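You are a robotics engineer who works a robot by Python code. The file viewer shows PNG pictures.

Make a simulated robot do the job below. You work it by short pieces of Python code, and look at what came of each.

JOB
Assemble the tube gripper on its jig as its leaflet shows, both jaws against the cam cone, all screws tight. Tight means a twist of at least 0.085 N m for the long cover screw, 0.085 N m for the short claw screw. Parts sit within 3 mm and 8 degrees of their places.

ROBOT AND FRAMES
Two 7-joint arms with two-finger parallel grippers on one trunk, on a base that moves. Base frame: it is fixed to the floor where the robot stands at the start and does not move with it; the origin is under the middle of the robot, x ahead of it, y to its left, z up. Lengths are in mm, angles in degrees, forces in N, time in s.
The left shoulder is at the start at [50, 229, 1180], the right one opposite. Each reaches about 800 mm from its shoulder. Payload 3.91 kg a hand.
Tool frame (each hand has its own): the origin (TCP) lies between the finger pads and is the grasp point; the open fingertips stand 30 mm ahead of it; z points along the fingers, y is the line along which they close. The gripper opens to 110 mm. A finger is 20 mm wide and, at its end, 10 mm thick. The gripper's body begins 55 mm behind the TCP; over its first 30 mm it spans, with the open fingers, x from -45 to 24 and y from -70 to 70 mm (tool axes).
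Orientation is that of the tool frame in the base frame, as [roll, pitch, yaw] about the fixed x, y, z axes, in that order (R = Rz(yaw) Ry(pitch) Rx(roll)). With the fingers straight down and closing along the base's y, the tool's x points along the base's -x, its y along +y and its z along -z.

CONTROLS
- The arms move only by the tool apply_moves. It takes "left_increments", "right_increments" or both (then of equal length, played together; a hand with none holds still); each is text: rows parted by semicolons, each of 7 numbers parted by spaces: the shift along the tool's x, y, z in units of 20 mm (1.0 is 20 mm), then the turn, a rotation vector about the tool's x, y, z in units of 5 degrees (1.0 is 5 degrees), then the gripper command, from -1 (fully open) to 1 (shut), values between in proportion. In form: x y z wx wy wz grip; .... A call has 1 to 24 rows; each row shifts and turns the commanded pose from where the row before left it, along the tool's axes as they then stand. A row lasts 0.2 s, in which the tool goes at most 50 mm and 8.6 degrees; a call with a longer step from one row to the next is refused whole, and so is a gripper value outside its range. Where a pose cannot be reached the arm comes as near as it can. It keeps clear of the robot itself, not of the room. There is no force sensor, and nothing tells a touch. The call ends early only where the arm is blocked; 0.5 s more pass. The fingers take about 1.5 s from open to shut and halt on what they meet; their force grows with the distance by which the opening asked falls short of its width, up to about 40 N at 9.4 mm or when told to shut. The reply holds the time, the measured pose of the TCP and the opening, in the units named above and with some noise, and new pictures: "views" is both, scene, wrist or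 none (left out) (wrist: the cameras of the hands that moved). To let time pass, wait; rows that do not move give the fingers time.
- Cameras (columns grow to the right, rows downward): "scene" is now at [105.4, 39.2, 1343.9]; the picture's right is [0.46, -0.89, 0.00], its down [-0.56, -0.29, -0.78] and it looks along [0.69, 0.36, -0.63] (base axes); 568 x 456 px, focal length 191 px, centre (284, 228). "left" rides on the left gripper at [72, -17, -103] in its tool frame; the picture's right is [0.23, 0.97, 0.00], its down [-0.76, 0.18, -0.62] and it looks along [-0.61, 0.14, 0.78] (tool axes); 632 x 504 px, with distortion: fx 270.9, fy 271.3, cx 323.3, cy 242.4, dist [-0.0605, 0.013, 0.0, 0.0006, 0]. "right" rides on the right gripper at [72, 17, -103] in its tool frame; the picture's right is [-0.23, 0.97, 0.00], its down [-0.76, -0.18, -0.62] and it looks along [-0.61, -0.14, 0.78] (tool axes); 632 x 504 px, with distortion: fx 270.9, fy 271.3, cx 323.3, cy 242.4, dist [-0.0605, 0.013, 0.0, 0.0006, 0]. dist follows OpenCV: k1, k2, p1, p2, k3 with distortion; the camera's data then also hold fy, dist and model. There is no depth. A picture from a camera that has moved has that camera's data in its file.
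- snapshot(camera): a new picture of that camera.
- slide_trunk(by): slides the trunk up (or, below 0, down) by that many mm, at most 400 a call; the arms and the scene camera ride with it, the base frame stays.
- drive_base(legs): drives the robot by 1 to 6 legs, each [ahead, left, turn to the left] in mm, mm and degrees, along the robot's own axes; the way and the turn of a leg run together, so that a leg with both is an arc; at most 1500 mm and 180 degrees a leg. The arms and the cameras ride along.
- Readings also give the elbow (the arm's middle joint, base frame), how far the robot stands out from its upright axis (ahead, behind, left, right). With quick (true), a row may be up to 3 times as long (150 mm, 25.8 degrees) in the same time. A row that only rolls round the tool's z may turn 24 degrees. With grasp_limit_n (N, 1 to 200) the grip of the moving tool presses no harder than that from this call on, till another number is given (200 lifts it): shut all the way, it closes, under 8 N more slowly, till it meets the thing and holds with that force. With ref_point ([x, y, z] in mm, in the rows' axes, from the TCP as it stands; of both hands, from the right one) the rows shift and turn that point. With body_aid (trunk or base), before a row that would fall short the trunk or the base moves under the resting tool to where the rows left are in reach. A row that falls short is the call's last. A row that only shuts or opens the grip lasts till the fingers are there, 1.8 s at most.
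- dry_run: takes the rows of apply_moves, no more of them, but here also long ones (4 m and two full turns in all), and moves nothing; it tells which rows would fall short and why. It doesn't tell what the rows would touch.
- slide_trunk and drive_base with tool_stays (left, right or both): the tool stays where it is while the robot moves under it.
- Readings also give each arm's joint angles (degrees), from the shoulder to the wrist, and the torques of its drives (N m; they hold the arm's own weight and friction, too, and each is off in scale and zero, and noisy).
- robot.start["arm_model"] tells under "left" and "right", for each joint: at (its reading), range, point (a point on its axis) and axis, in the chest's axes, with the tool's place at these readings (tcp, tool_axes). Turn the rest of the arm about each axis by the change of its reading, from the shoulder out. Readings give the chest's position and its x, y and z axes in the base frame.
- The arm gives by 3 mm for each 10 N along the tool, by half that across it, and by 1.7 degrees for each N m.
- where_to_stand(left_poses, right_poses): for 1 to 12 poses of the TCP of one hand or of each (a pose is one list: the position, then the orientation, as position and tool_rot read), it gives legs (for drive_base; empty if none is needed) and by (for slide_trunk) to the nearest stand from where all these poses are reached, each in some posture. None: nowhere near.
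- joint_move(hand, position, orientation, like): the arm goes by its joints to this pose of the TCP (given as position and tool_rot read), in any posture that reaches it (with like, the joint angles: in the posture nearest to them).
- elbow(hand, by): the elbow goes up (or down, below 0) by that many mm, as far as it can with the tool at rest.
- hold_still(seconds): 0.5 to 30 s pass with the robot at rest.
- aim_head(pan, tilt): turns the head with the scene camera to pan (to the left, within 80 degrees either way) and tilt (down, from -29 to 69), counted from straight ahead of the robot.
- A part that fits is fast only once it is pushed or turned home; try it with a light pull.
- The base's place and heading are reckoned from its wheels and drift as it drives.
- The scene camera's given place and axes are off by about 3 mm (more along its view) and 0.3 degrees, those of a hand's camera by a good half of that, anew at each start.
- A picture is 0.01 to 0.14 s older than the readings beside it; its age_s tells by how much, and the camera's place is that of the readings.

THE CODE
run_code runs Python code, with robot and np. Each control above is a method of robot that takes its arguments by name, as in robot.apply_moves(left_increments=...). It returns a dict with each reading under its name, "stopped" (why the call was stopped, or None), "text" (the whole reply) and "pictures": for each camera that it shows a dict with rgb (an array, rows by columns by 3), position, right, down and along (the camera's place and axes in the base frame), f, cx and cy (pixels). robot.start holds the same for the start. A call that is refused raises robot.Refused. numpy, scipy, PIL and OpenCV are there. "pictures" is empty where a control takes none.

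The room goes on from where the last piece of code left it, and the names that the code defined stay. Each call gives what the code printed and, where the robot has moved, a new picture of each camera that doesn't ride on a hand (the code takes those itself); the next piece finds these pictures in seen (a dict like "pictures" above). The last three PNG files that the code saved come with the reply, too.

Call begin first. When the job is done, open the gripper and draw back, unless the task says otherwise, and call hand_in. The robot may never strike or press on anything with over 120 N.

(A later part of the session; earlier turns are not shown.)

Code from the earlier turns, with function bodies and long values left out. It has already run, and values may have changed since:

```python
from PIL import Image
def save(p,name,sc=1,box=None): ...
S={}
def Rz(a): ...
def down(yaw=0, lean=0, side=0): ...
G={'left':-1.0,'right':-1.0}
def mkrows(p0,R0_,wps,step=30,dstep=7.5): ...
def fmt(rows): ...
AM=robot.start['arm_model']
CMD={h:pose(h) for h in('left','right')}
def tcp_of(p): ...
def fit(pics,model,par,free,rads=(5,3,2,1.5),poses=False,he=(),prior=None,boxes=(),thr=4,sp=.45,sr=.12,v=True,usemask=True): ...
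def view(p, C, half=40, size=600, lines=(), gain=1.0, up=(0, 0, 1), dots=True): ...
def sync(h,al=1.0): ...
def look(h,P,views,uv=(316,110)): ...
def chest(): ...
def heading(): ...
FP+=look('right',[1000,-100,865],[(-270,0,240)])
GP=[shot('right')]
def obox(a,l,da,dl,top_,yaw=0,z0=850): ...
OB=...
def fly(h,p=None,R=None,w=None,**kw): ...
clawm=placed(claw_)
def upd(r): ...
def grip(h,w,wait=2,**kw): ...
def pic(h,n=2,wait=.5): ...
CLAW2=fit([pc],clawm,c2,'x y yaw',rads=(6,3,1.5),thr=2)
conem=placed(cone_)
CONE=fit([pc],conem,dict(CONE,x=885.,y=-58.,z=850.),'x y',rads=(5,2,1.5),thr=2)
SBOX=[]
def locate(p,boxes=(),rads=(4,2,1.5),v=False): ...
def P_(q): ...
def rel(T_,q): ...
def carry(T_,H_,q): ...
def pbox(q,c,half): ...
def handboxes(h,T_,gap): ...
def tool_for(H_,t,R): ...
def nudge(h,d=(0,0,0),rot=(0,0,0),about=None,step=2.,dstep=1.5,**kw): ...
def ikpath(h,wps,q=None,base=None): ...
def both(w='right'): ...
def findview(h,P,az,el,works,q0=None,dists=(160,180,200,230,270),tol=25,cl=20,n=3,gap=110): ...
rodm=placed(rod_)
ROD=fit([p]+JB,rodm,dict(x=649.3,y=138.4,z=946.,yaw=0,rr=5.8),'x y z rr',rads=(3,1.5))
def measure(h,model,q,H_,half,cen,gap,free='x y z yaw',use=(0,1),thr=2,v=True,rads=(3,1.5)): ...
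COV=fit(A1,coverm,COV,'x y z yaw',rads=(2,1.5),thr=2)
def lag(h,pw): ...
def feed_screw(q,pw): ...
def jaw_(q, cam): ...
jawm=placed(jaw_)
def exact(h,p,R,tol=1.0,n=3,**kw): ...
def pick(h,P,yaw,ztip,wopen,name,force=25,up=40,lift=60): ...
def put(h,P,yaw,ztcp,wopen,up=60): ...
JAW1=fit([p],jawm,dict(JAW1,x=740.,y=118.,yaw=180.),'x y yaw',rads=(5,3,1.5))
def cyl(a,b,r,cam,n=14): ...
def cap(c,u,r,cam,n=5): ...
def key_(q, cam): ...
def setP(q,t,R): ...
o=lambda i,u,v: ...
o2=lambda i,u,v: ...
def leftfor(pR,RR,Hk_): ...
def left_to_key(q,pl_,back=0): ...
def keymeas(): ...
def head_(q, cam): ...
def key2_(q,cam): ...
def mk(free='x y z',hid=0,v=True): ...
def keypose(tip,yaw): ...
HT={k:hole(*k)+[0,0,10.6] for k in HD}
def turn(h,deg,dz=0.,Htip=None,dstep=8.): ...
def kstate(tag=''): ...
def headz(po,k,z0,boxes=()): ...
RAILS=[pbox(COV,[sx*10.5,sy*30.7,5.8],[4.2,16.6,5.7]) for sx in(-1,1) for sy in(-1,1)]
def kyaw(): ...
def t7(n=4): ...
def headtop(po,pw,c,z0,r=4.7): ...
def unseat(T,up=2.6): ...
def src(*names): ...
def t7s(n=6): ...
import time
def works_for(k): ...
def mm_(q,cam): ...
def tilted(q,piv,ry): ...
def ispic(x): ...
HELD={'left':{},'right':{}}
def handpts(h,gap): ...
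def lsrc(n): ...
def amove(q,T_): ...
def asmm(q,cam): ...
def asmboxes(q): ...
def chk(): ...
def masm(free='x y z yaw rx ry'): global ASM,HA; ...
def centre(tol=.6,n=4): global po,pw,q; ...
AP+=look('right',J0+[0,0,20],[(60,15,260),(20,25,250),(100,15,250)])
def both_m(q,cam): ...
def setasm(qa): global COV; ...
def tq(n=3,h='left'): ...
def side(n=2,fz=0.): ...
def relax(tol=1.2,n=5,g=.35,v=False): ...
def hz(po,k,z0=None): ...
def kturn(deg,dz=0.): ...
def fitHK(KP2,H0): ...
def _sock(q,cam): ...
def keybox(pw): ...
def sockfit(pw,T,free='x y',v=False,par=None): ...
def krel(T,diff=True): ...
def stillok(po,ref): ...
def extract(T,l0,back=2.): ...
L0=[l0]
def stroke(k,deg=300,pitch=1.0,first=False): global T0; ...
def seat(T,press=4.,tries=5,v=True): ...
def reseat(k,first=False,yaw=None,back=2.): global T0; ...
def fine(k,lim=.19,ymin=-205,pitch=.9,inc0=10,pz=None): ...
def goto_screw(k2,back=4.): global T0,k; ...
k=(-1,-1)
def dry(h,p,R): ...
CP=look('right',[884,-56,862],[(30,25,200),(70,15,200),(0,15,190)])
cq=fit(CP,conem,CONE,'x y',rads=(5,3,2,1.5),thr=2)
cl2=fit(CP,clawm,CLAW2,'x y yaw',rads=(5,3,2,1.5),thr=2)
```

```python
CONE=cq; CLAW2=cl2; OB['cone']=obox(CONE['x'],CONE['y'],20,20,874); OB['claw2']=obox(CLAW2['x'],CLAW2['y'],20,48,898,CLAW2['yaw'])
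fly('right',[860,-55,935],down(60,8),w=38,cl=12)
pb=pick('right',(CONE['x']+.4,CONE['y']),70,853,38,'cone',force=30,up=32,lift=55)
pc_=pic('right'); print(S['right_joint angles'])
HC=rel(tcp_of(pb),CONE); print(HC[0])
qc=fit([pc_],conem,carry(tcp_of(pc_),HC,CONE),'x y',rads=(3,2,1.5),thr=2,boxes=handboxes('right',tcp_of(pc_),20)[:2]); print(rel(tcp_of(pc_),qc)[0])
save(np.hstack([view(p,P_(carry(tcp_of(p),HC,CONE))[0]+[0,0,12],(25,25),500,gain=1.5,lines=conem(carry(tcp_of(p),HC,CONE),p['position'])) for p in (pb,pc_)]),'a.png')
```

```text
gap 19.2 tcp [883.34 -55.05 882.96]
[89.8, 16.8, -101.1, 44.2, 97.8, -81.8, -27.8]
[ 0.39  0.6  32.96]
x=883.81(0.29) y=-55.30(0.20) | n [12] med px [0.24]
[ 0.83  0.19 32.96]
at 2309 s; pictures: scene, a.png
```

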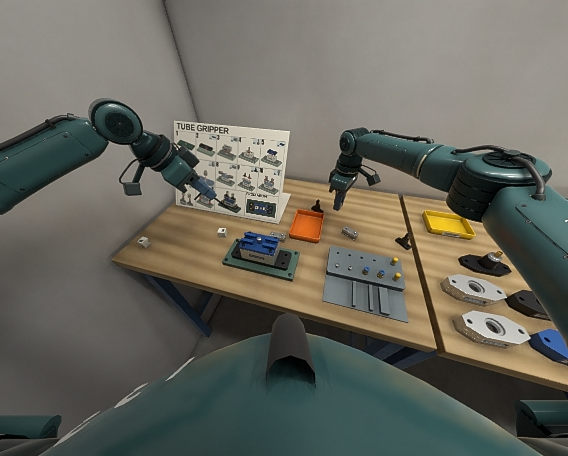

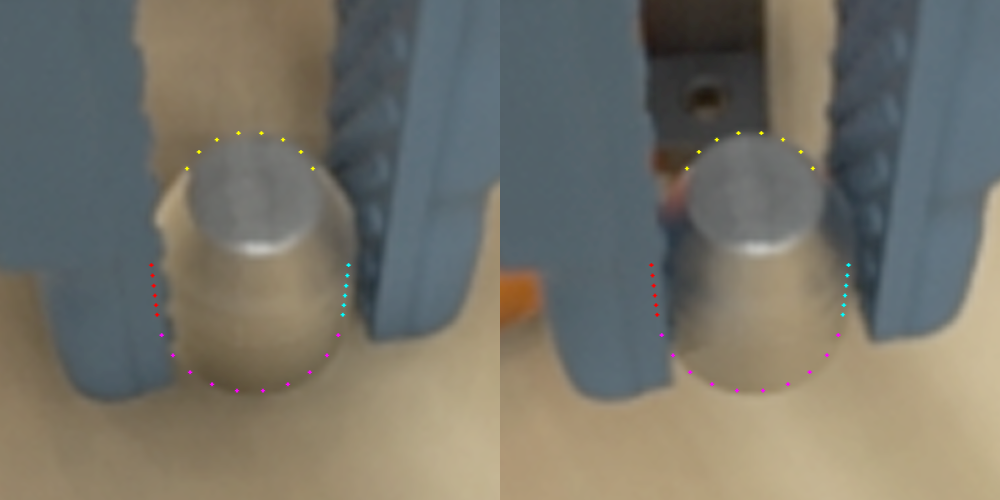

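```python
del OB['cone']; HC=(np.array([.7,.25,32.96]),HC[1])
fly('left',[675,275,965],down(-45,50),cl=15)
fly('right',[800,-40,1010],down(80),cl=15)
RODP=np.array([650.27,137.85,946.])
fly('right',[680,60,1015],down(90),cl=15)
t_,R_=tool_for(HC,RODP+[0,0,14],down(90)@HC[1]); fly('right',t_,R_,step=12)
def mc(free='x y z',v=True): return measure('right',conem,CONE,HC,[10,10,12],[0,0,12],20,free=free,v=v)
q,pw,po=mc()
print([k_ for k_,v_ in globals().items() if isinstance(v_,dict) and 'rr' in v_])
save(np.hstack([view(p,RODP+[0,0,10],(30,30),550,gain=1.5,lines=conem(q,p['position'])) for p in (pw,po)]),'a.png')
```

```text
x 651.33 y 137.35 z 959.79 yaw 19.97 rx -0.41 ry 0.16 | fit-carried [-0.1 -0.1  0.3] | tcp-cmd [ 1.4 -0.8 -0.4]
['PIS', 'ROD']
at 2316 s; pictures: scene, a.png
```

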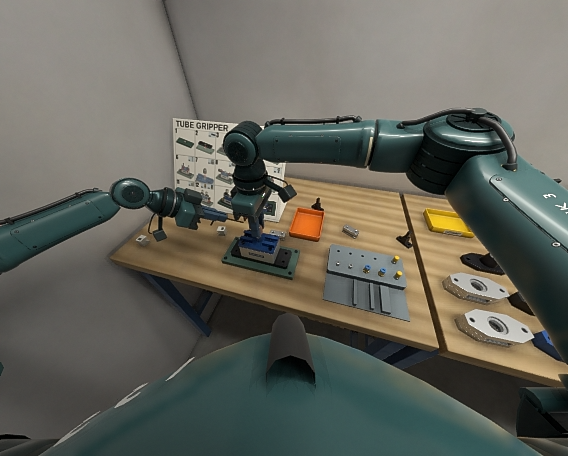

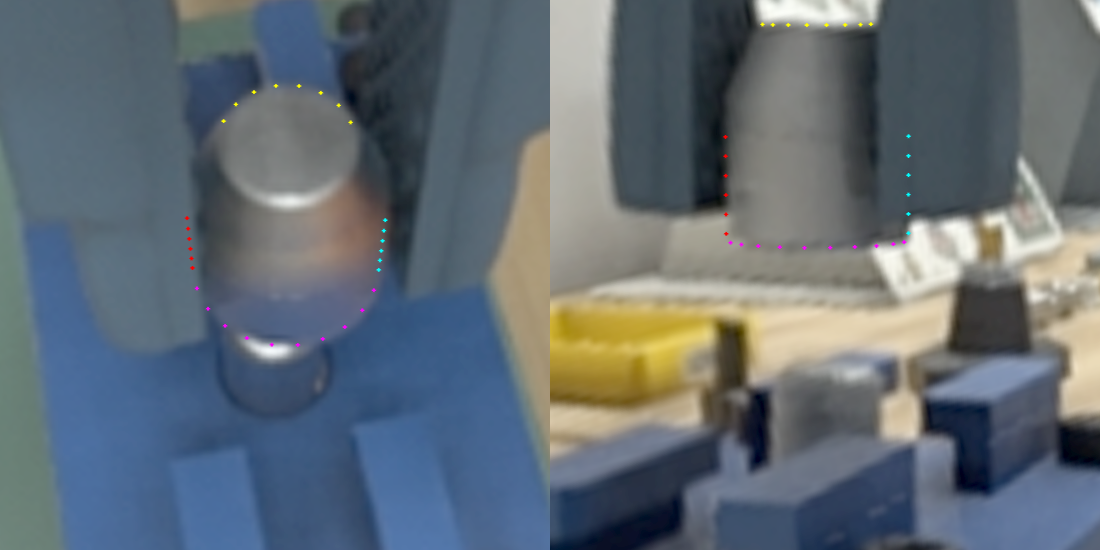

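```python
print({k_:round(float(v),2) for k_,v in ROD.items() if np.isscalar(v)})
for p in AP: locate(p)
rq=fit(AP+[po],rodm,dict(ROD,x=RODP[0],y=RODP[1]),'x y z',rads=(3,2,1.5),thr=2,boxes=list(RAILS)+SBOX+[pbox(COV,[0,0,-5],[28,47,5])])
save(np.hstack([view(p,RODP+[0,0,-5],(16,16),260,gain=1.5,lines=rodm(rq,p['position'])) for p in AP+[po]]),'a.png')
print(P_(COV)[0])
```

```text
{'x': 649.24, 'y': 138.34, 'z': 946.0, 'yaw': 0.0, 'rr': 6.04}
x=650.01(0.09) y=138.22(0.11) z=945.90(0.13) | n [19, 14, 19, 19, 17, 14] med px [0.26 0.33 0.29 0.23 0.26 0.3 ]
[650.14 138.4  929.55]
at 2316 s; pictures: a.png
```

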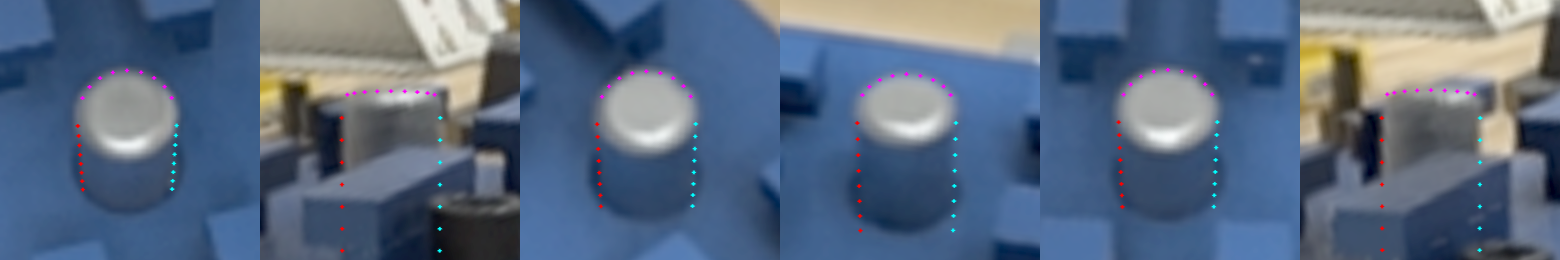

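```python
RODP=np.array([650.05,138.27,945.95])
def aim(h,m,T,yaw=None,zs=1.3,tol=.45,n=12,level=True,ytol=.6):
    tr=[]
    for i in range(n):
        q,pw,po=m(); p,R=P_(q); e=p-T; r=np.hypot(*e[:2]); ey=0 if yaw is None else (q['yaw']-yaw+180)%360-180; tr.append('%s%s'%(e.round(1),'' if yaw is None else ' y%.1f'%ey))
        if r<tol and abs(ey)<ytol and e[2]<zs+.8 or i==n-1: break
        rot=np.array([0,0,-.8*ey])
        if level and i<2: rot+=-.8*np.cross([0,0,1],R[:,2])*57.3
        dz=-(e[2]-zs-2.5) if e[2]>zs+4 else -np.clip(e[2]-zs+.2,-1,1.)
        nudge(h,[-.65*e[0],-.65*e[1],dz],rot,about=p+CMD[h][0]-tcp_of(pw)[0],step=1 if abs(dz)<3 else 2.5)
    print('aim',*tr); return q,pw,po
q,pw,po=aim('right',lambda:mc('x y z',False),RODP); l0=lag('right',pw); ims=[view(po,RODP,(22,22),300,gain=1.5)]
for d in (3,2.5,3):
    nudge('right',[0,0,-d],step=1); q,pw,po=mc('',False); dl=lag('right',pw)-l0; print((P_(q)[0]-RODP).round(2),'lag %.1f'%dl); ims.append(view(po,RODP,(22,22),300,gain=1.5))
    if dl>2.5: break
save(np.hstack(ims),'a.png')
```

```text
aim [ 1.3 -1.  13.9] [ 1.3 -0.9  4.9] [ 0.1 -0.2  3.7] [ 0.2 -0.3  2.5] [ 0.2 -0.2  1.3]
[ 1.07  1.34 -1.33] lag 0.5
[ 0.76  1.09 -3.83] lag 0.5
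[ 0.22  0.97 -6.37] lag 1.0
at 2326 s; pictures: scene, a.png
```

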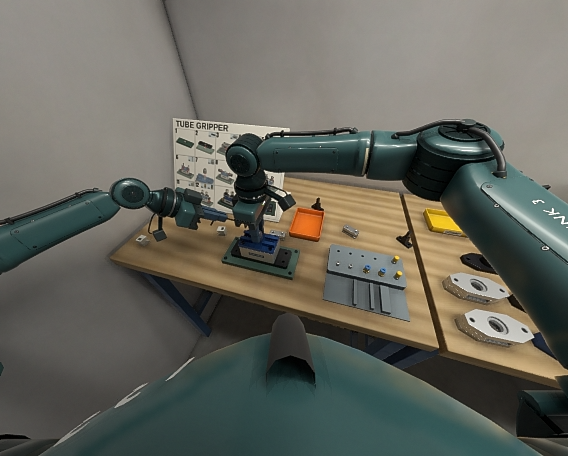

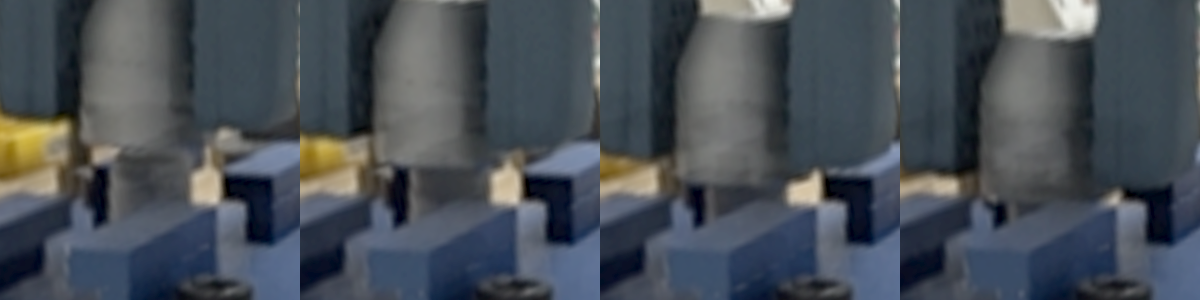

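```python
nudge('right',[0,-.6,0]); ims=[]
for d in (2.5,2.5,2.5,2.5,2.5,2.5):
    nudge('right',[0,0,-d],step=1); q,pw,po=mc('z',False); dl=lag('right',pw)-l0; print((P_(q)[0]-RODP).round(2),'lag %.1f'%dl,'in hand',rel(tcp_of(pw),q)[0].round(1)); ims.append(view(po,RODP,(22,22),300,gain=1.5,lines=conem(q,po['position'])))
    if dl>4: break
save(np.hstack(ims),'a.png'); save(view(pw,RODP,(30,30),600,gain=1.5),'b.png')
```

```text
[ 0.54  0.08 -9.84] lag 0.4 in hand [ 0.7  0.2 33.3]
[  0.58   0.07 -12.2 ] lag 0.4 in hand [ 0.7  0.3 33.2]
[  0.47   0.02 -12.32] lag 3.0 in hand [ 0.7  0.3 33.4]
[  0.5    0.19 -12.25] lag 5.3 in hand [ 0.7  0.3 33.2]
at 2332 s; pictures: scene, a.png, b.png
```

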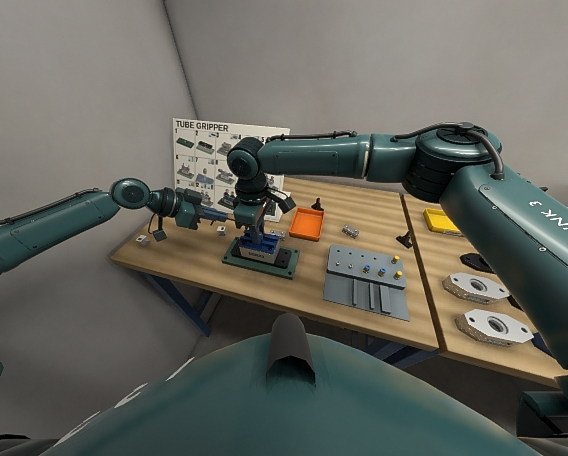

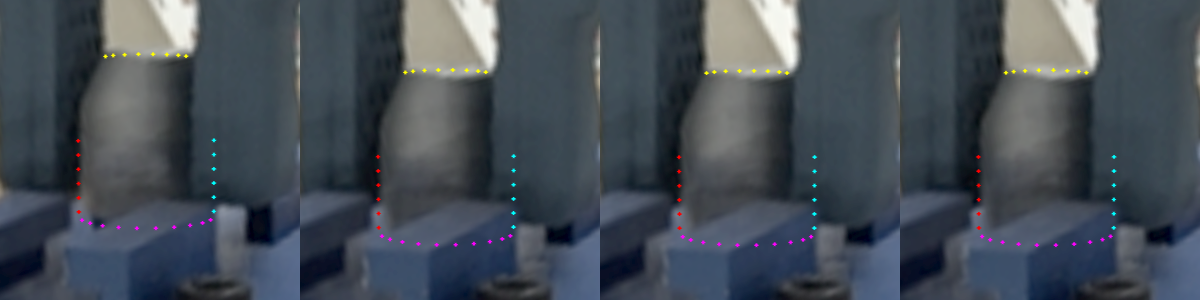

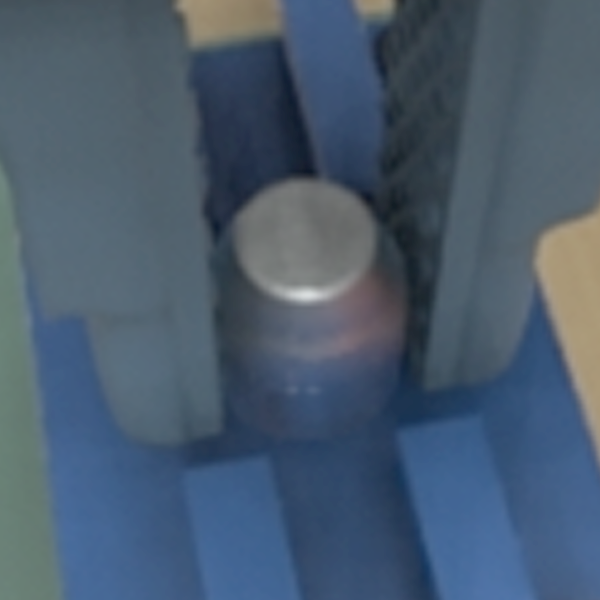

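```python
grip('right',0,grasp_limit_n=200)
for d in (2,2):
    nudge('right',[0,0,-d],step=1); q,pw,po=mc('z',False); dl=lag('right',pw)-l0; print((P_(q)[0]-RODP).round(2),'lag %.1f'%dl,'in hand',rel(tcp_of(pw),q)[0].round(1))
nudge('right',[0,0,dl-.5],step=1.5); q,pw,po=mc('z',False); print((P_(q)[0]-RODP).round(2),'lag %.1f'%(lag('right',pw)-l0))
save(Image.fromarray(po['rgb']).rotate(180).crop((0,180,330,400)).resize((1320,880),Image.LANCZOS).__array__(),'a.png')
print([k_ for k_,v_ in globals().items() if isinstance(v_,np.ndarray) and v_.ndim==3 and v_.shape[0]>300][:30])
```

```text
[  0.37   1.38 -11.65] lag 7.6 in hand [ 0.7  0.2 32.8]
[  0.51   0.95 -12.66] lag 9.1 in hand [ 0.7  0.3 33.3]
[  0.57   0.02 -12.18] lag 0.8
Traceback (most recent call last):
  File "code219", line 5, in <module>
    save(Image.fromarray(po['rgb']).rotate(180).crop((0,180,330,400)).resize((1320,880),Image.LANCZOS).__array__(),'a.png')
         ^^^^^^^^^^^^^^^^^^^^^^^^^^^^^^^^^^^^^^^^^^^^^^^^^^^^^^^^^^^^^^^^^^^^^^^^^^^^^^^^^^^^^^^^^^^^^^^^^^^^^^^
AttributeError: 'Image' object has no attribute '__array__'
at 2337 s; pictures: scene
```

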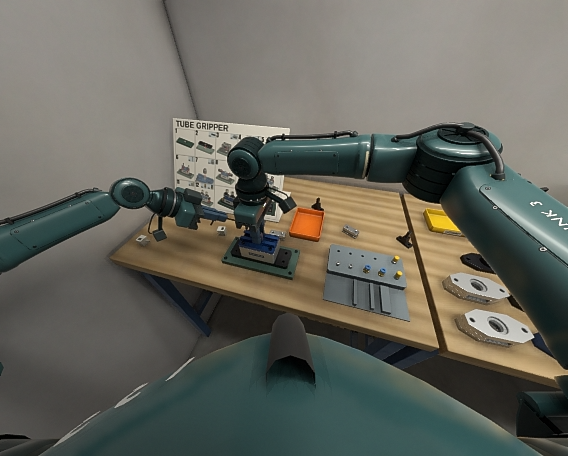

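```python
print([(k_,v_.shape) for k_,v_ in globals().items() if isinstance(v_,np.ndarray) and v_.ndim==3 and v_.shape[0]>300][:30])
save(np.array(Image.fromarray(po['rgb']).rotate(180).crop((0,180,330,400)).resize((1320,880),Image.LANCZOS)),'a.png')
save(np.vstack([np.hstack([np.array(Image.fromarray(p['rgb']).resize((421,336))) for p in L]) for L in (FP[:3],FP[3:6],GP[:3])]),'b.png')
```

```text
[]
at 2337 s; pictures: a.png, b.png
```

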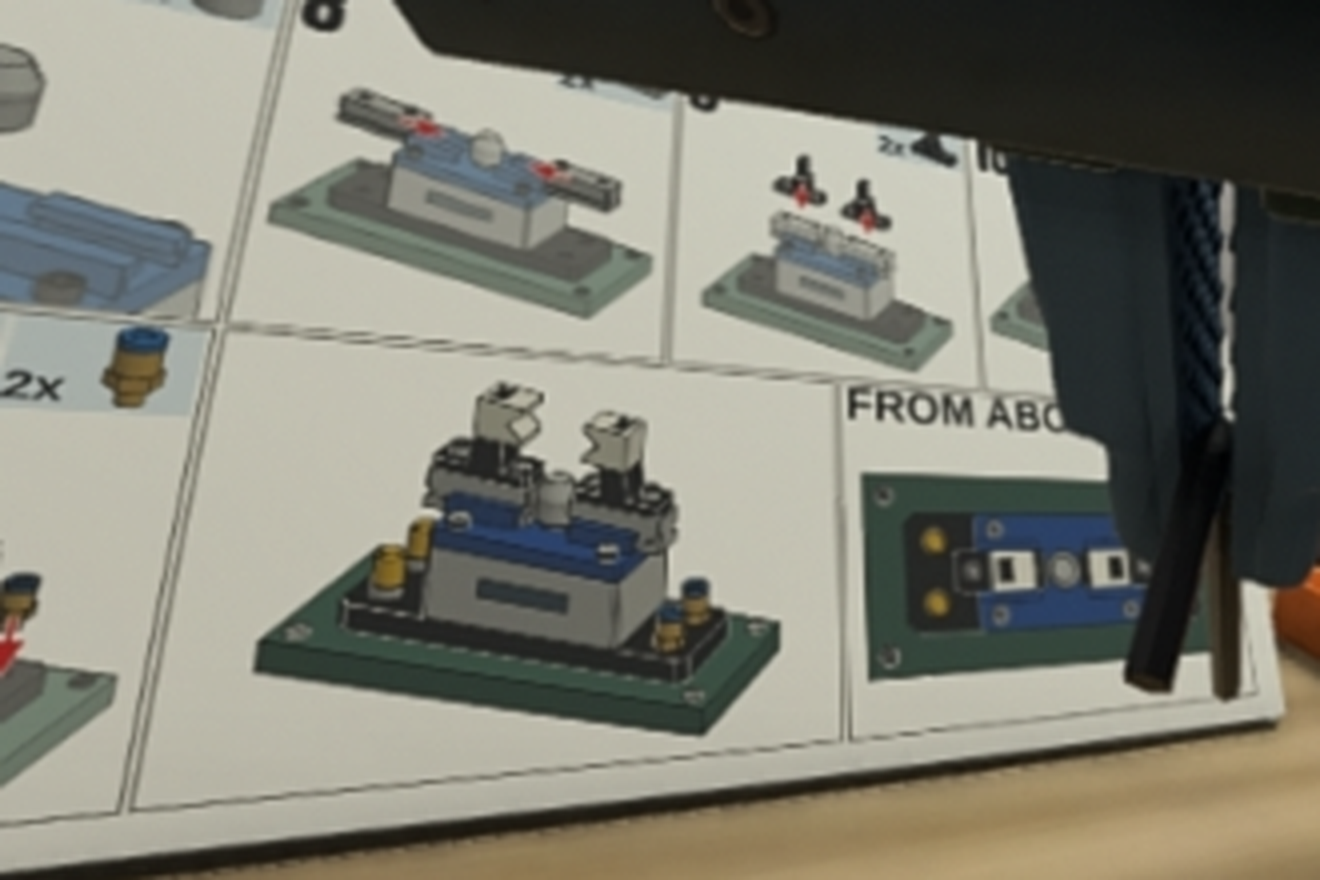

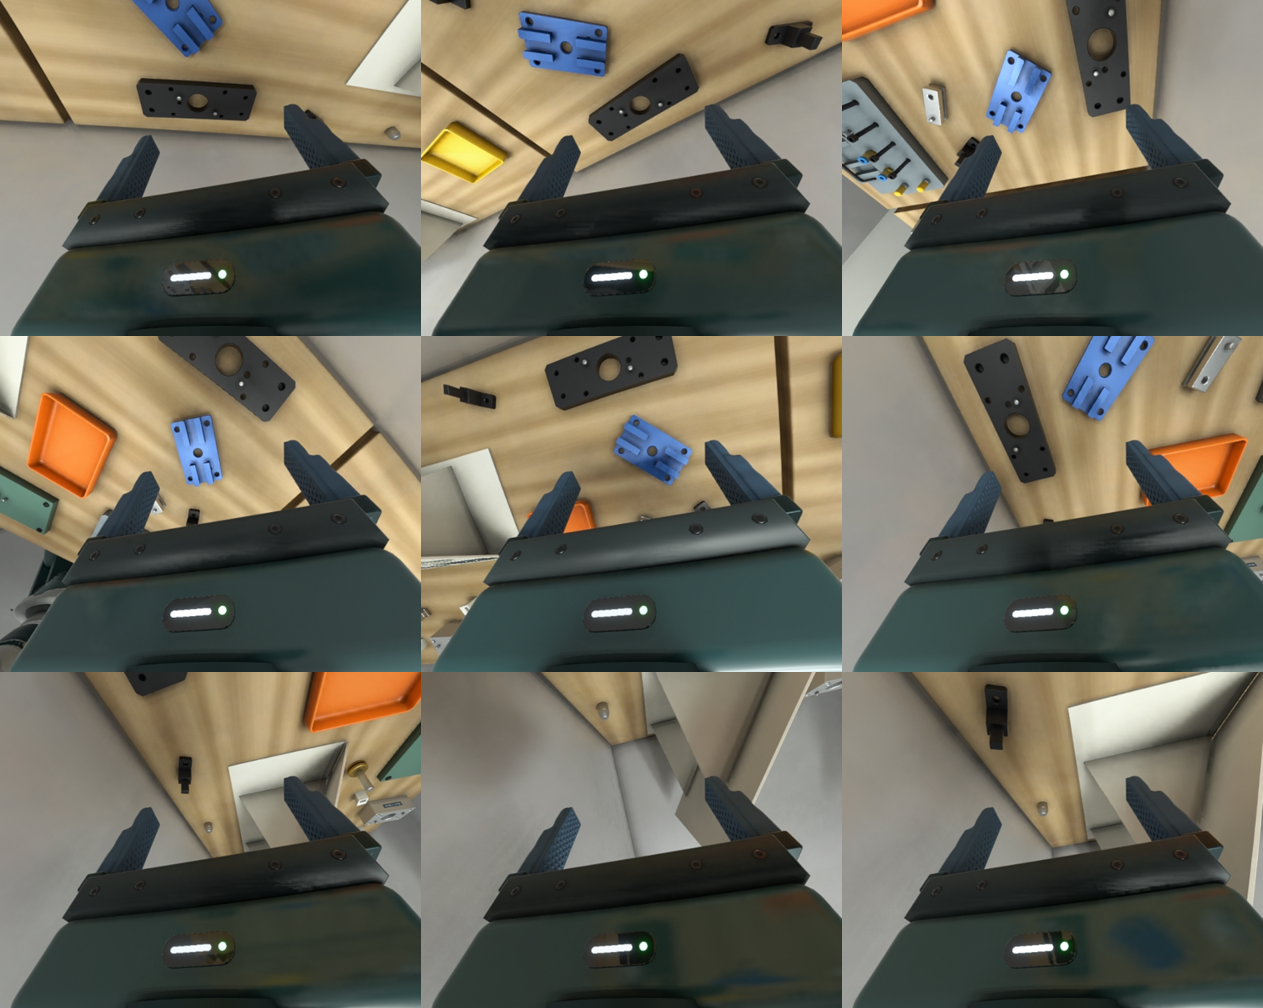

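```python
ims=[]
for d in (3,4,4,3.5):
    nudge('right',[0,0,d],step=1); q,pw,po=mc('z',False); dl=lag('right',pw)-l0; print((P_(q)[0]-RODP).round(2),'lag %.1f'%dl,'in hand',rel(tcp_of(pw),q)[0].round(1)); ims.append(view(po,RODP,(22,22),350,gain=1.5))
    if dl<-3: break
save(np.hstack(ims),'a.png')
```

```text
[ 0.62 -0.01 -9.16] lag 1.0 in hand [ 0.7  0.3 33.3]
[ 0.18  0.01 -4.57] lag 1.3 in hand [ 0.7  0.3 33.1]
[ 0.31  0.16 -0.57] lag 1.1 in hand [ 0.7  0.2 32.8]
[ 0.39 -0.32  2.87] lag 1.1 in hand [ 0.7  0.2 32.9]
at 2343 s; pictures: scene, a.png
```

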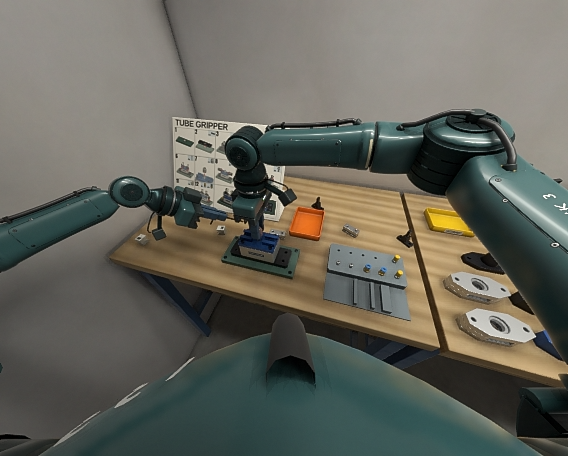

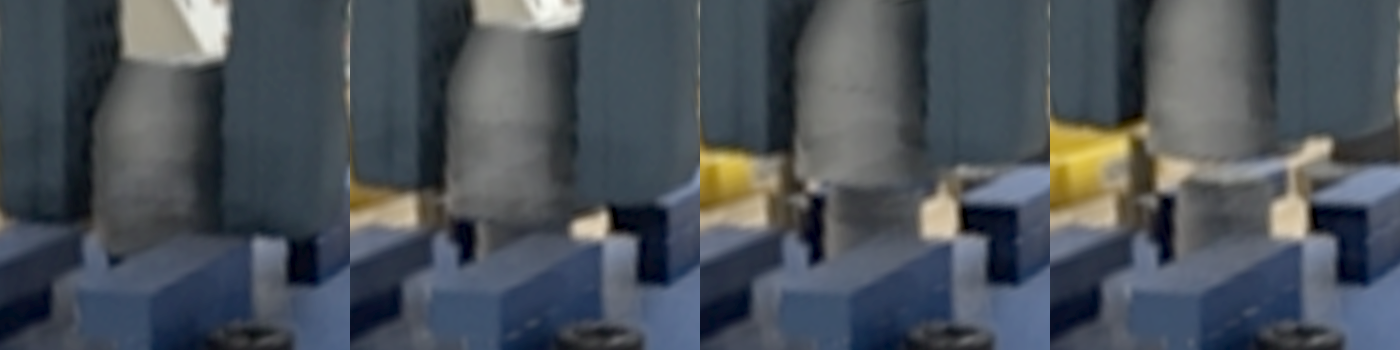

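```python
pL0=(CMD['left'][0].copy(),CMD['left'][1].copy())
fly('left',[700,340,1010],down(-15,55),cl=15)
LP=[]
for p_,x_ in (([760,385,1030],(0,62)),):
    try: fly('left',p_,down(*x_),cl=15); LP.append(pic('left',n=3)); print(S['left_joint angles'])
    except Exception as e: print('X',e)
LP.append(pic('left',n=3))
save(np.array(Image.fromarray(LP[-1]['rgb']).rotate(180).crop((0,200,632,504)).resize((1580,760),Image.LANCZOS)),'a.png')
```

```text
[62.2, 57.9, -61.5, 98.8, 47.4, -39.9, 33.3]
at 2349 s; pictures: scene, a.png
```

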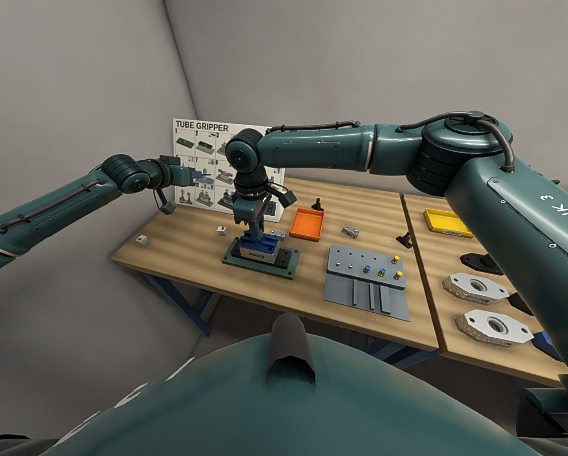

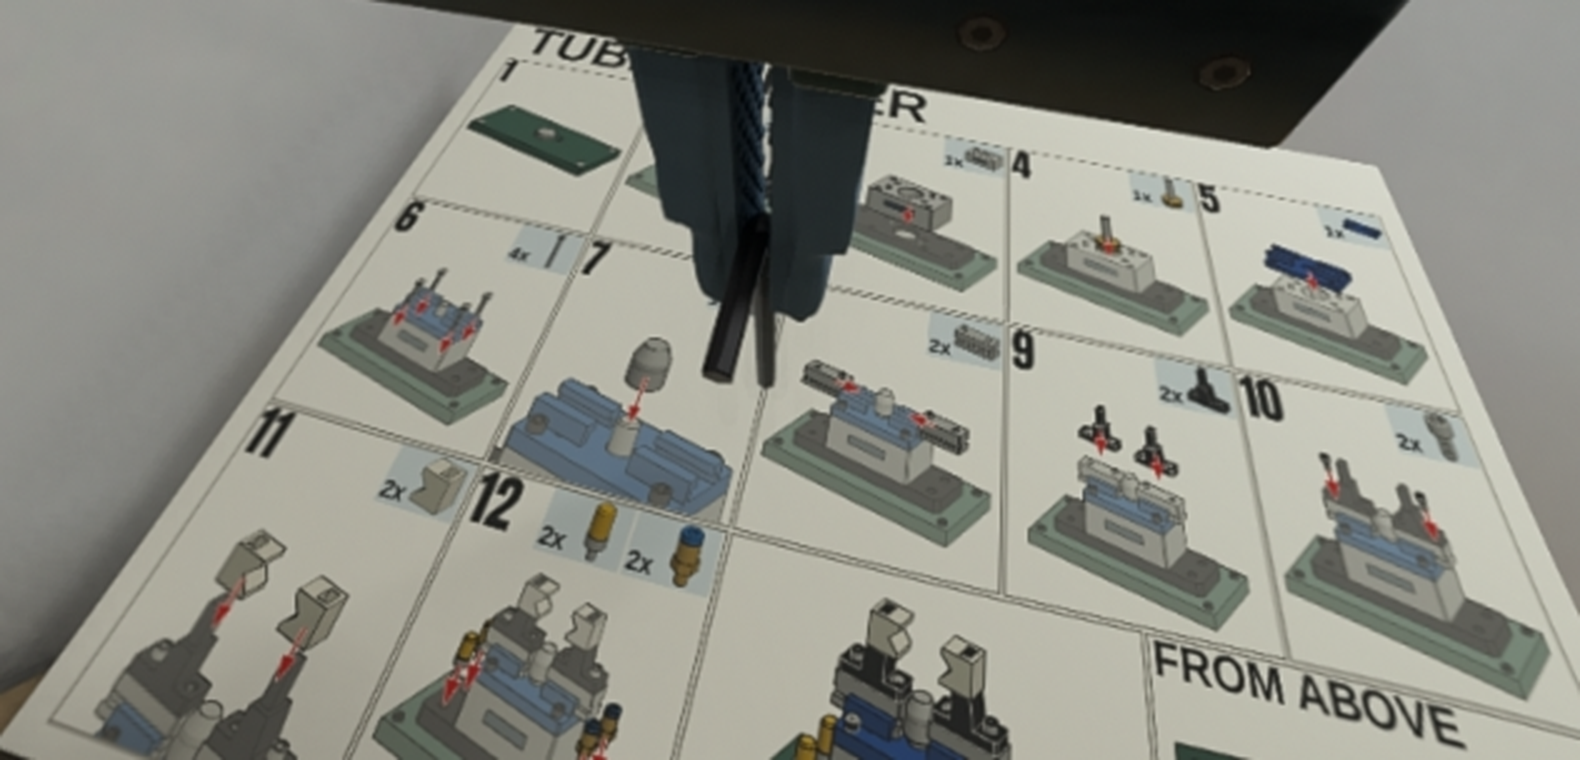

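```python
fly('left',[700,340,1010],down(-15,55),cl=15); fly('left',*pL0,cl=15)
q,pw,po=aim('right',lambda:mc('x y z',False),RODP); l0=lag('right',pw)
for d in (3,3,4,3,2.5,2):
    nudge('right',[0,0,-d],step=1); q,pw,po=mc('z',False); dl=lag('right',pw)-l0; print((P_(q)[0]-RODP).round(2),'lag %.1f'%dl)
    if dl>2.5: break
if q['z']<RODP[2]-11.4:
    nudge('right',[0,0,dl-.8],step=1.5); grip('right',27); grip('right',36); nudge('right',[0,0,50],step=5)
    pw,po=both('right'); locate(pw); locate(po)
    CONEF=fit([pw,po],conem,dict(CONE,x=RODP[0],y=RODP[1],z=933.7),'x y z',rads=(3,2,1.5),thr=2,boxes=list(RAILS))
save(np.hstack([view(p,RODP,(30,30),550,gain=1.5) for p in (pw,po)]),'a.png')
```

```text
aim [ 0.2 -0.5  2.9] [-0.9  0.3  1.7] [-0.8  0.1  1.3] [ 0.6 -0.6  1. ] [0.2 0.5 0.9] [ 0.8 -0.7  1.5] [0.3 0.5 1.3] [-0.7  0.1  0.3] [-0.7  0.2  1.2] [-0.7  0.2  1.1] [-0.7  0.3  1.1] [ 1.6 -0.3  1.8]
[ 0.88 -0.71 -1.17] lag 0.3
[ 0.64  0.58 -4.74] lag -0.3
[ 0.71 -0.02 -8.51] lag 0.2
[  1.1    0.61 -11.58] lag 0.2
[  0.97   2.38 -12.35] lag 2.2
[  0.91   0.19 -12.32] lag 4.2
x=650.32(0.10) y=138.50(0.19) z=933.25(0.24) | n [28, 18] med px [0.16 0.44]
at 2376 s; pictures: scene, a.png
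```

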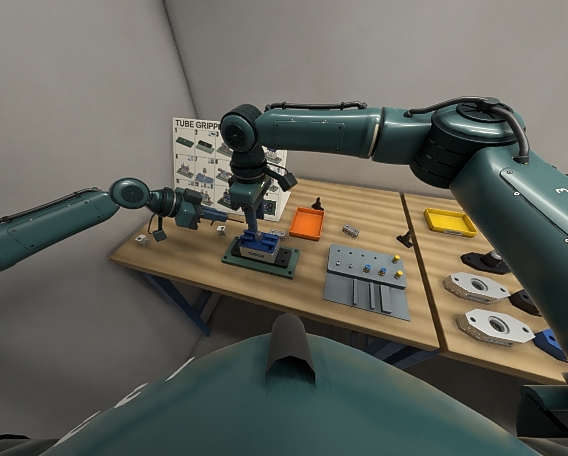

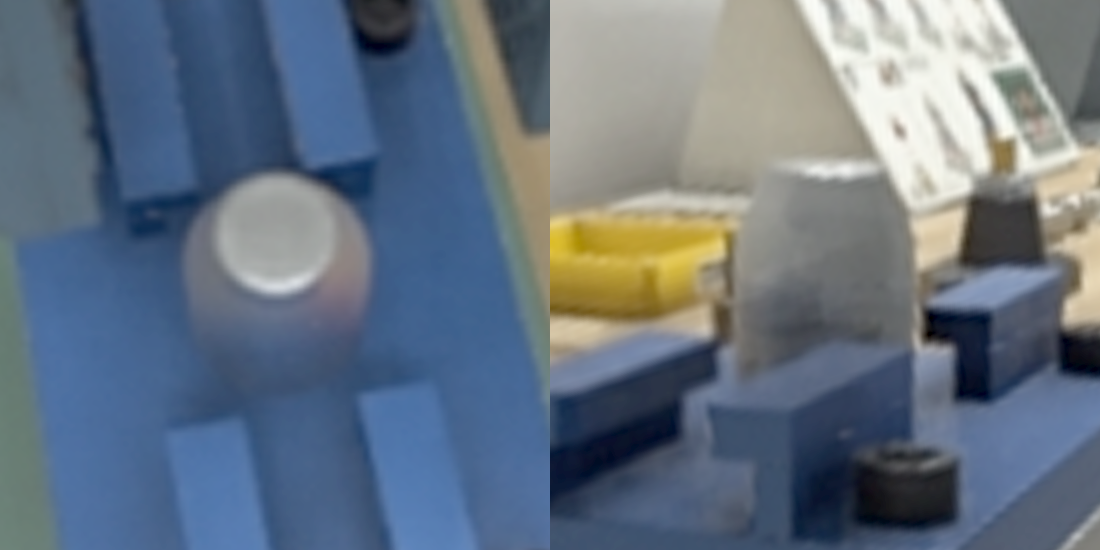

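```python
OB['stack']=obox(650,138,60,98,942); OB['coneup']=obox(650,138,21,21,958)
fly('right',[700,90,1030],down(90,8),w=40,cl=12)
JP=look('right',[741,117,865],[(90,15,200),(60,25,190)])
for p in JP: locate(p)
JAW1=fit(JP,jawm,JAW1,'x y yaw',rads=(4,3,2,1.5),thr=2)
save(np.hstack([view(p,P_(JAW1)[0]+[0,0,12],(32,32),600,gain=1.2,lines=jawm(JAW1,p['position'])) for p in JP]),'a.png')
works=[(np.array([650,138+l_,973.]),down(90),30) for l_ in (35,60,85)]
for az in (-10,-30): V=findview('left',[650,190,935],az,5,works,tol=15,n=4,gap=5,dists=(150,170,200,230))
```

```text
x=739.99(0.07) y=117.90(0.07) yaw=179.14(0.31) | n [77, 95] med px [0.77 0.31]
score 185 [545. 182. 997.] [-59.  76.] (500, 130) 200 az -25 el 5 [ 33.  77. -54. 128. 144. -25. -81.] upper-leftwall 21
Counter({'other': 303, 'q4': 102, 'body-other arm': 7, 'sing': 3, 'q5': 2, 'upper-leftwall': 2})
score 165 [602. 305. 971.] [-1. 64.] (130, 110) 200 az -30 el 5 [ 36.  77. -58. 136.   8. -43.  71.] upper-leftwall 20
score 170 [545. 192. 997.] [-64.  76.] (500, 130) 200 az -30 el 5 [ 34.  76. -54. 124. 147. -33. -84.] body-other arm 20
score 170 [600. 290. 984.] [-8. 70.] (180, 90) 200 az -30 el 5 [ 26.  78. -50. 136.   1. -33.  72.] upper-leftwall 22
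Counter({'other': 321, 'q4': 39, 'body-other arm': 21, 'upper-leftwall': 16, 'sing': 10, 'q5': 7, 'key-boss': 3})
at 2383 s; pictures: scene, a.png
```

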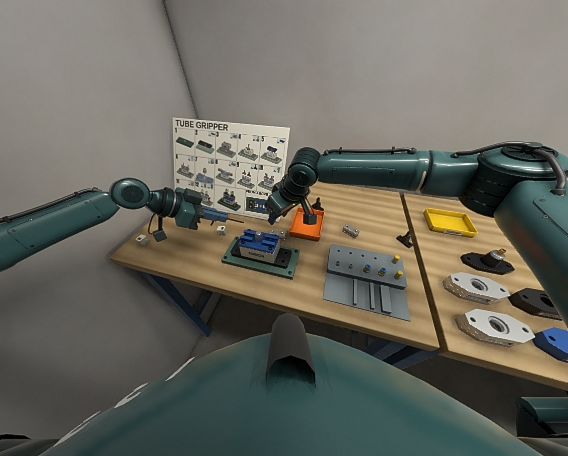

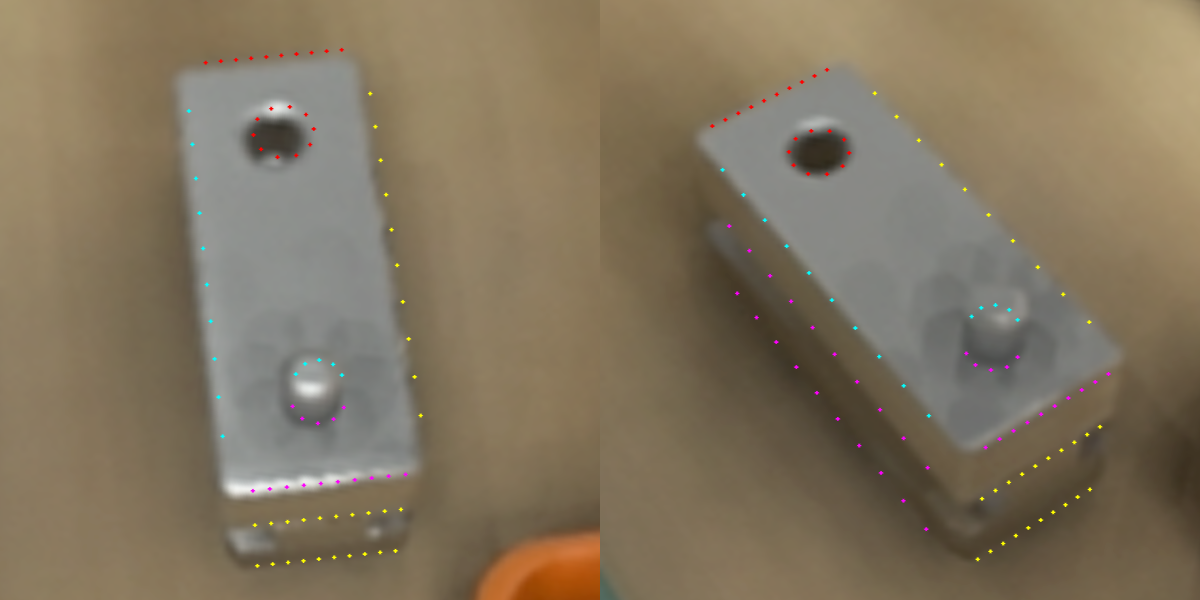

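```python
works=[(np.array([650,138+l_,z_]),down(90),30) for l_,z_ in ((35,973.),(60,973.),(88,973.),(88,1010.))]
for az in (-45,-60,-110): print(az); V=findview('left',[650,190,935],az,5,works,tol=12,n=3,gap=5,dists=(150,170,200,230,260),cl=28)
print(ikpath('right',[(np.array([700,180,1000.]),down(90)),(np.array([650,226,973.]),down(90))]))
```

```text
-45
Counter({'other': 412, 'upper-leftwall': 69, 'sing': 21, 'q5': 13, 'q4': 5, 'body-other arm': 4, 'key-boss': 1})
-60
score 195 [544. 270. 999.] [-94.  76.] (500, 130) 230 az -60 el 5 [ 47.  65. -56.  94. 149. -84. -93.] upper-leftwall 29
score 201 [553. 281. 999.] [-100.   76.] (500, 130) 230 az -66.0 el 5 [ 51.  60. -57.  86. 147. -93. -93.] fing-other arm 31
score 227 [ 541.  308. 1002.] [-100.   76.] (500, 130) 260 az -66.0 el 5 [ 51.  62. -56.  84. 149. -97. -95.] upper-leftwall 31
-110
score 189 [765. 285. 974.] [-81.  64.] (130, 110) 230 az -110 el 5 [ 71.  27. -62.  36. 129. -90. -93.] body-other arm 35
score 195 [754. 297. 974.] [-75.  64.] (130, 110) 230 az -104.0 el 5 [ 67.  35. -60.  49. 130. -82. -87.] body-other arm 40
score 195 [750. 284. 986.] [-88.  70.] (180, 90) 230 az -110 el 5 [  73.   24.  -61.   27.  132. -100.  -99.] fing-other arm 43
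(array([ 94.92, -17.84, -98.95,  49.43, 100.39, -85.15,  -8.03]), np.float64(5.164856056405728))
at 2383 s; pictures: none, as the robot has not moved
```

```python
fly('left',[688,318,975],down(-45,52),cl=15); print(S['left_joint angles'],S['left_elbow'])
print(AM['right']['range'])
pj,Rj=P_(JAW1); gp=pj+Rj@[-.0,3,0]
fly('right',[740,110,950],down(90,0),w=36,cl=12)
pb=pick('right',(gp[0]+.0-.8,gp[1]+.7),90+JAW1['yaw']-180,850+13.6,36,'jaw1',force=200,up=30,lift=35)
pc_=pic('right'); del OB['jaw1']
locate(pb); qj=fit([pb],jawm,JAW1,'x y yaw',rads=(3,2,1.5),thr=2,boxes=handboxes('right',tcp_of(pb),19.5)[:2]); HJ=rel(tcp_of(pb),qj); print(HJ[0],S['right_finger_gap'])
save(np.hstack([view(p,P_(carry(tcp_of(p),HJ,JAW1))[0]+[0,0,12],(32,32),550,gain=1.3,lines=jawm(carry(tcp_of(p),HJ,JAW1),p['position'])) for p in (pb,pc_)]),'a.png')
```

```text
[61.6, 61.7, -65.0, 95.2, 109.3, -47.8, -42.7] [143.6, 546.1, 1090.1]
[[-66.0, 170.0], [-23.0, 147.0], [-147.0, 147.0], [2.0, 144.0], [-164.0, 164.0], [-115.0, 115.0], [-172.0, 172.0]]
gap 19.3 tcp [738.95 115.51 894.23]
x=738.32(0.15) y=117.56(0.06) yaw=180.21(0.47) | n [59] med px [0.13]
[-3.12 -0.1  44.1 ] 19.3
at 2396 s; pictures: scene, a.png
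```

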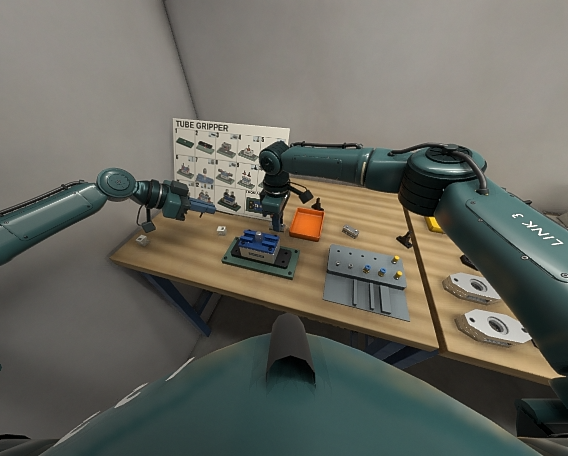

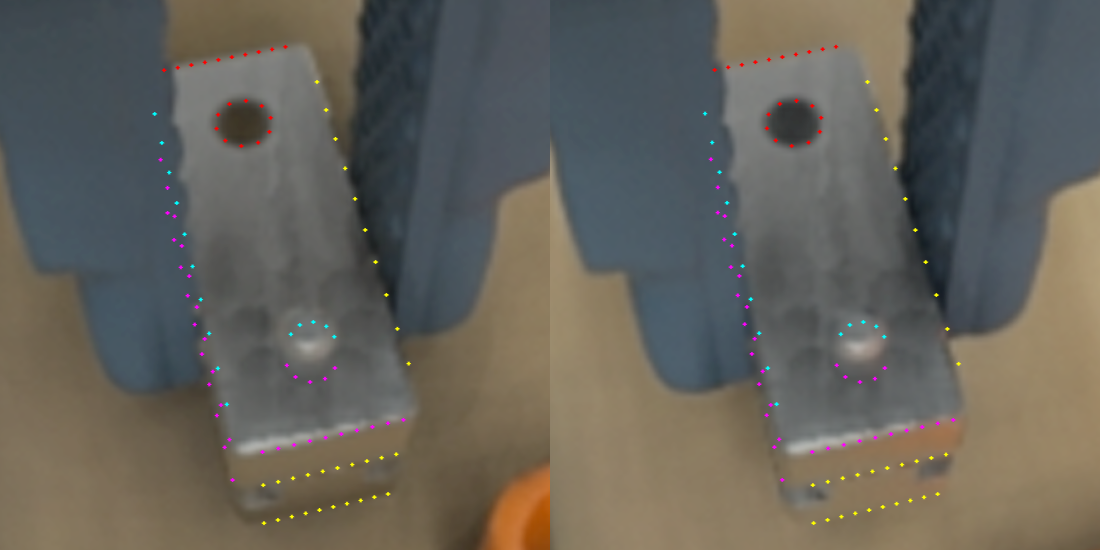

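```python
def hold(h,H_,c,half,name='part'):
    g=[np.linspace(-a,a,max(2,int(a/2.5)+1)) for a in half]; X=np.array(np.meshgrid(*g)).reshape(3,-1).T+c
    HELD[h][name]=X@H_[1].T+H_[0]
hold('right',HJ,[0,0,11],[9.7,24.9,11])
CV,RCV=P_(COV)
def jawat(s,d,z=0.): return CV+RCV@[0,s*d,z],RCV@Rz(180 if s>0 else 0)
t_,R_=tool_for(HJ,*jawat(1,47.5+24.9+7,1.))
fly('right',[735,120,1015],R_,cl=10); fly('right',t_+[0,4,42],R_,cl=10); print(S['right_joint angles'])
fly('right',t_+[0,0,6],R_,step=6,cl=4)
def mj(free='x y z yaw',v=True): return measure('right',jawm,JAW1,HJ,[9.7,24.9,11],[0,0,11],19.5,free=free,v=v)
q,pw,po=mj('x y z yaw rx ry'); print(rel(tcp_of(pw),q)[0],S['right_joint angles'])
save(np.hstack([view(p,CV+[0,60,10],(40,35),700,gain=1.4,lines=jawm(q,p['position'])) for p in (pw,po)]),'a.png')
save(view(po,P_(q)[0]+[0,10,8],(25,22),900,gain=1.6),'b.png')
```

```text
[97.9, -16.2, -94.7, 51.5, 99.7, -89.4, -6.4]
x 651.88 y 214.31 z 935.18 yaw -180.55 rx 0.24 ry 0.13 | fit-carried [-0.4 -0.3  0.6] | tcp-cmd [ 1.8 -3.  -2. ]
[-2.85  0.26 43.47] [95.4, -14.6, -97.9, 54.3, 99.7, -85.7, -5.5]
at 2404 s; pictures: scene, a.png, b.png
```

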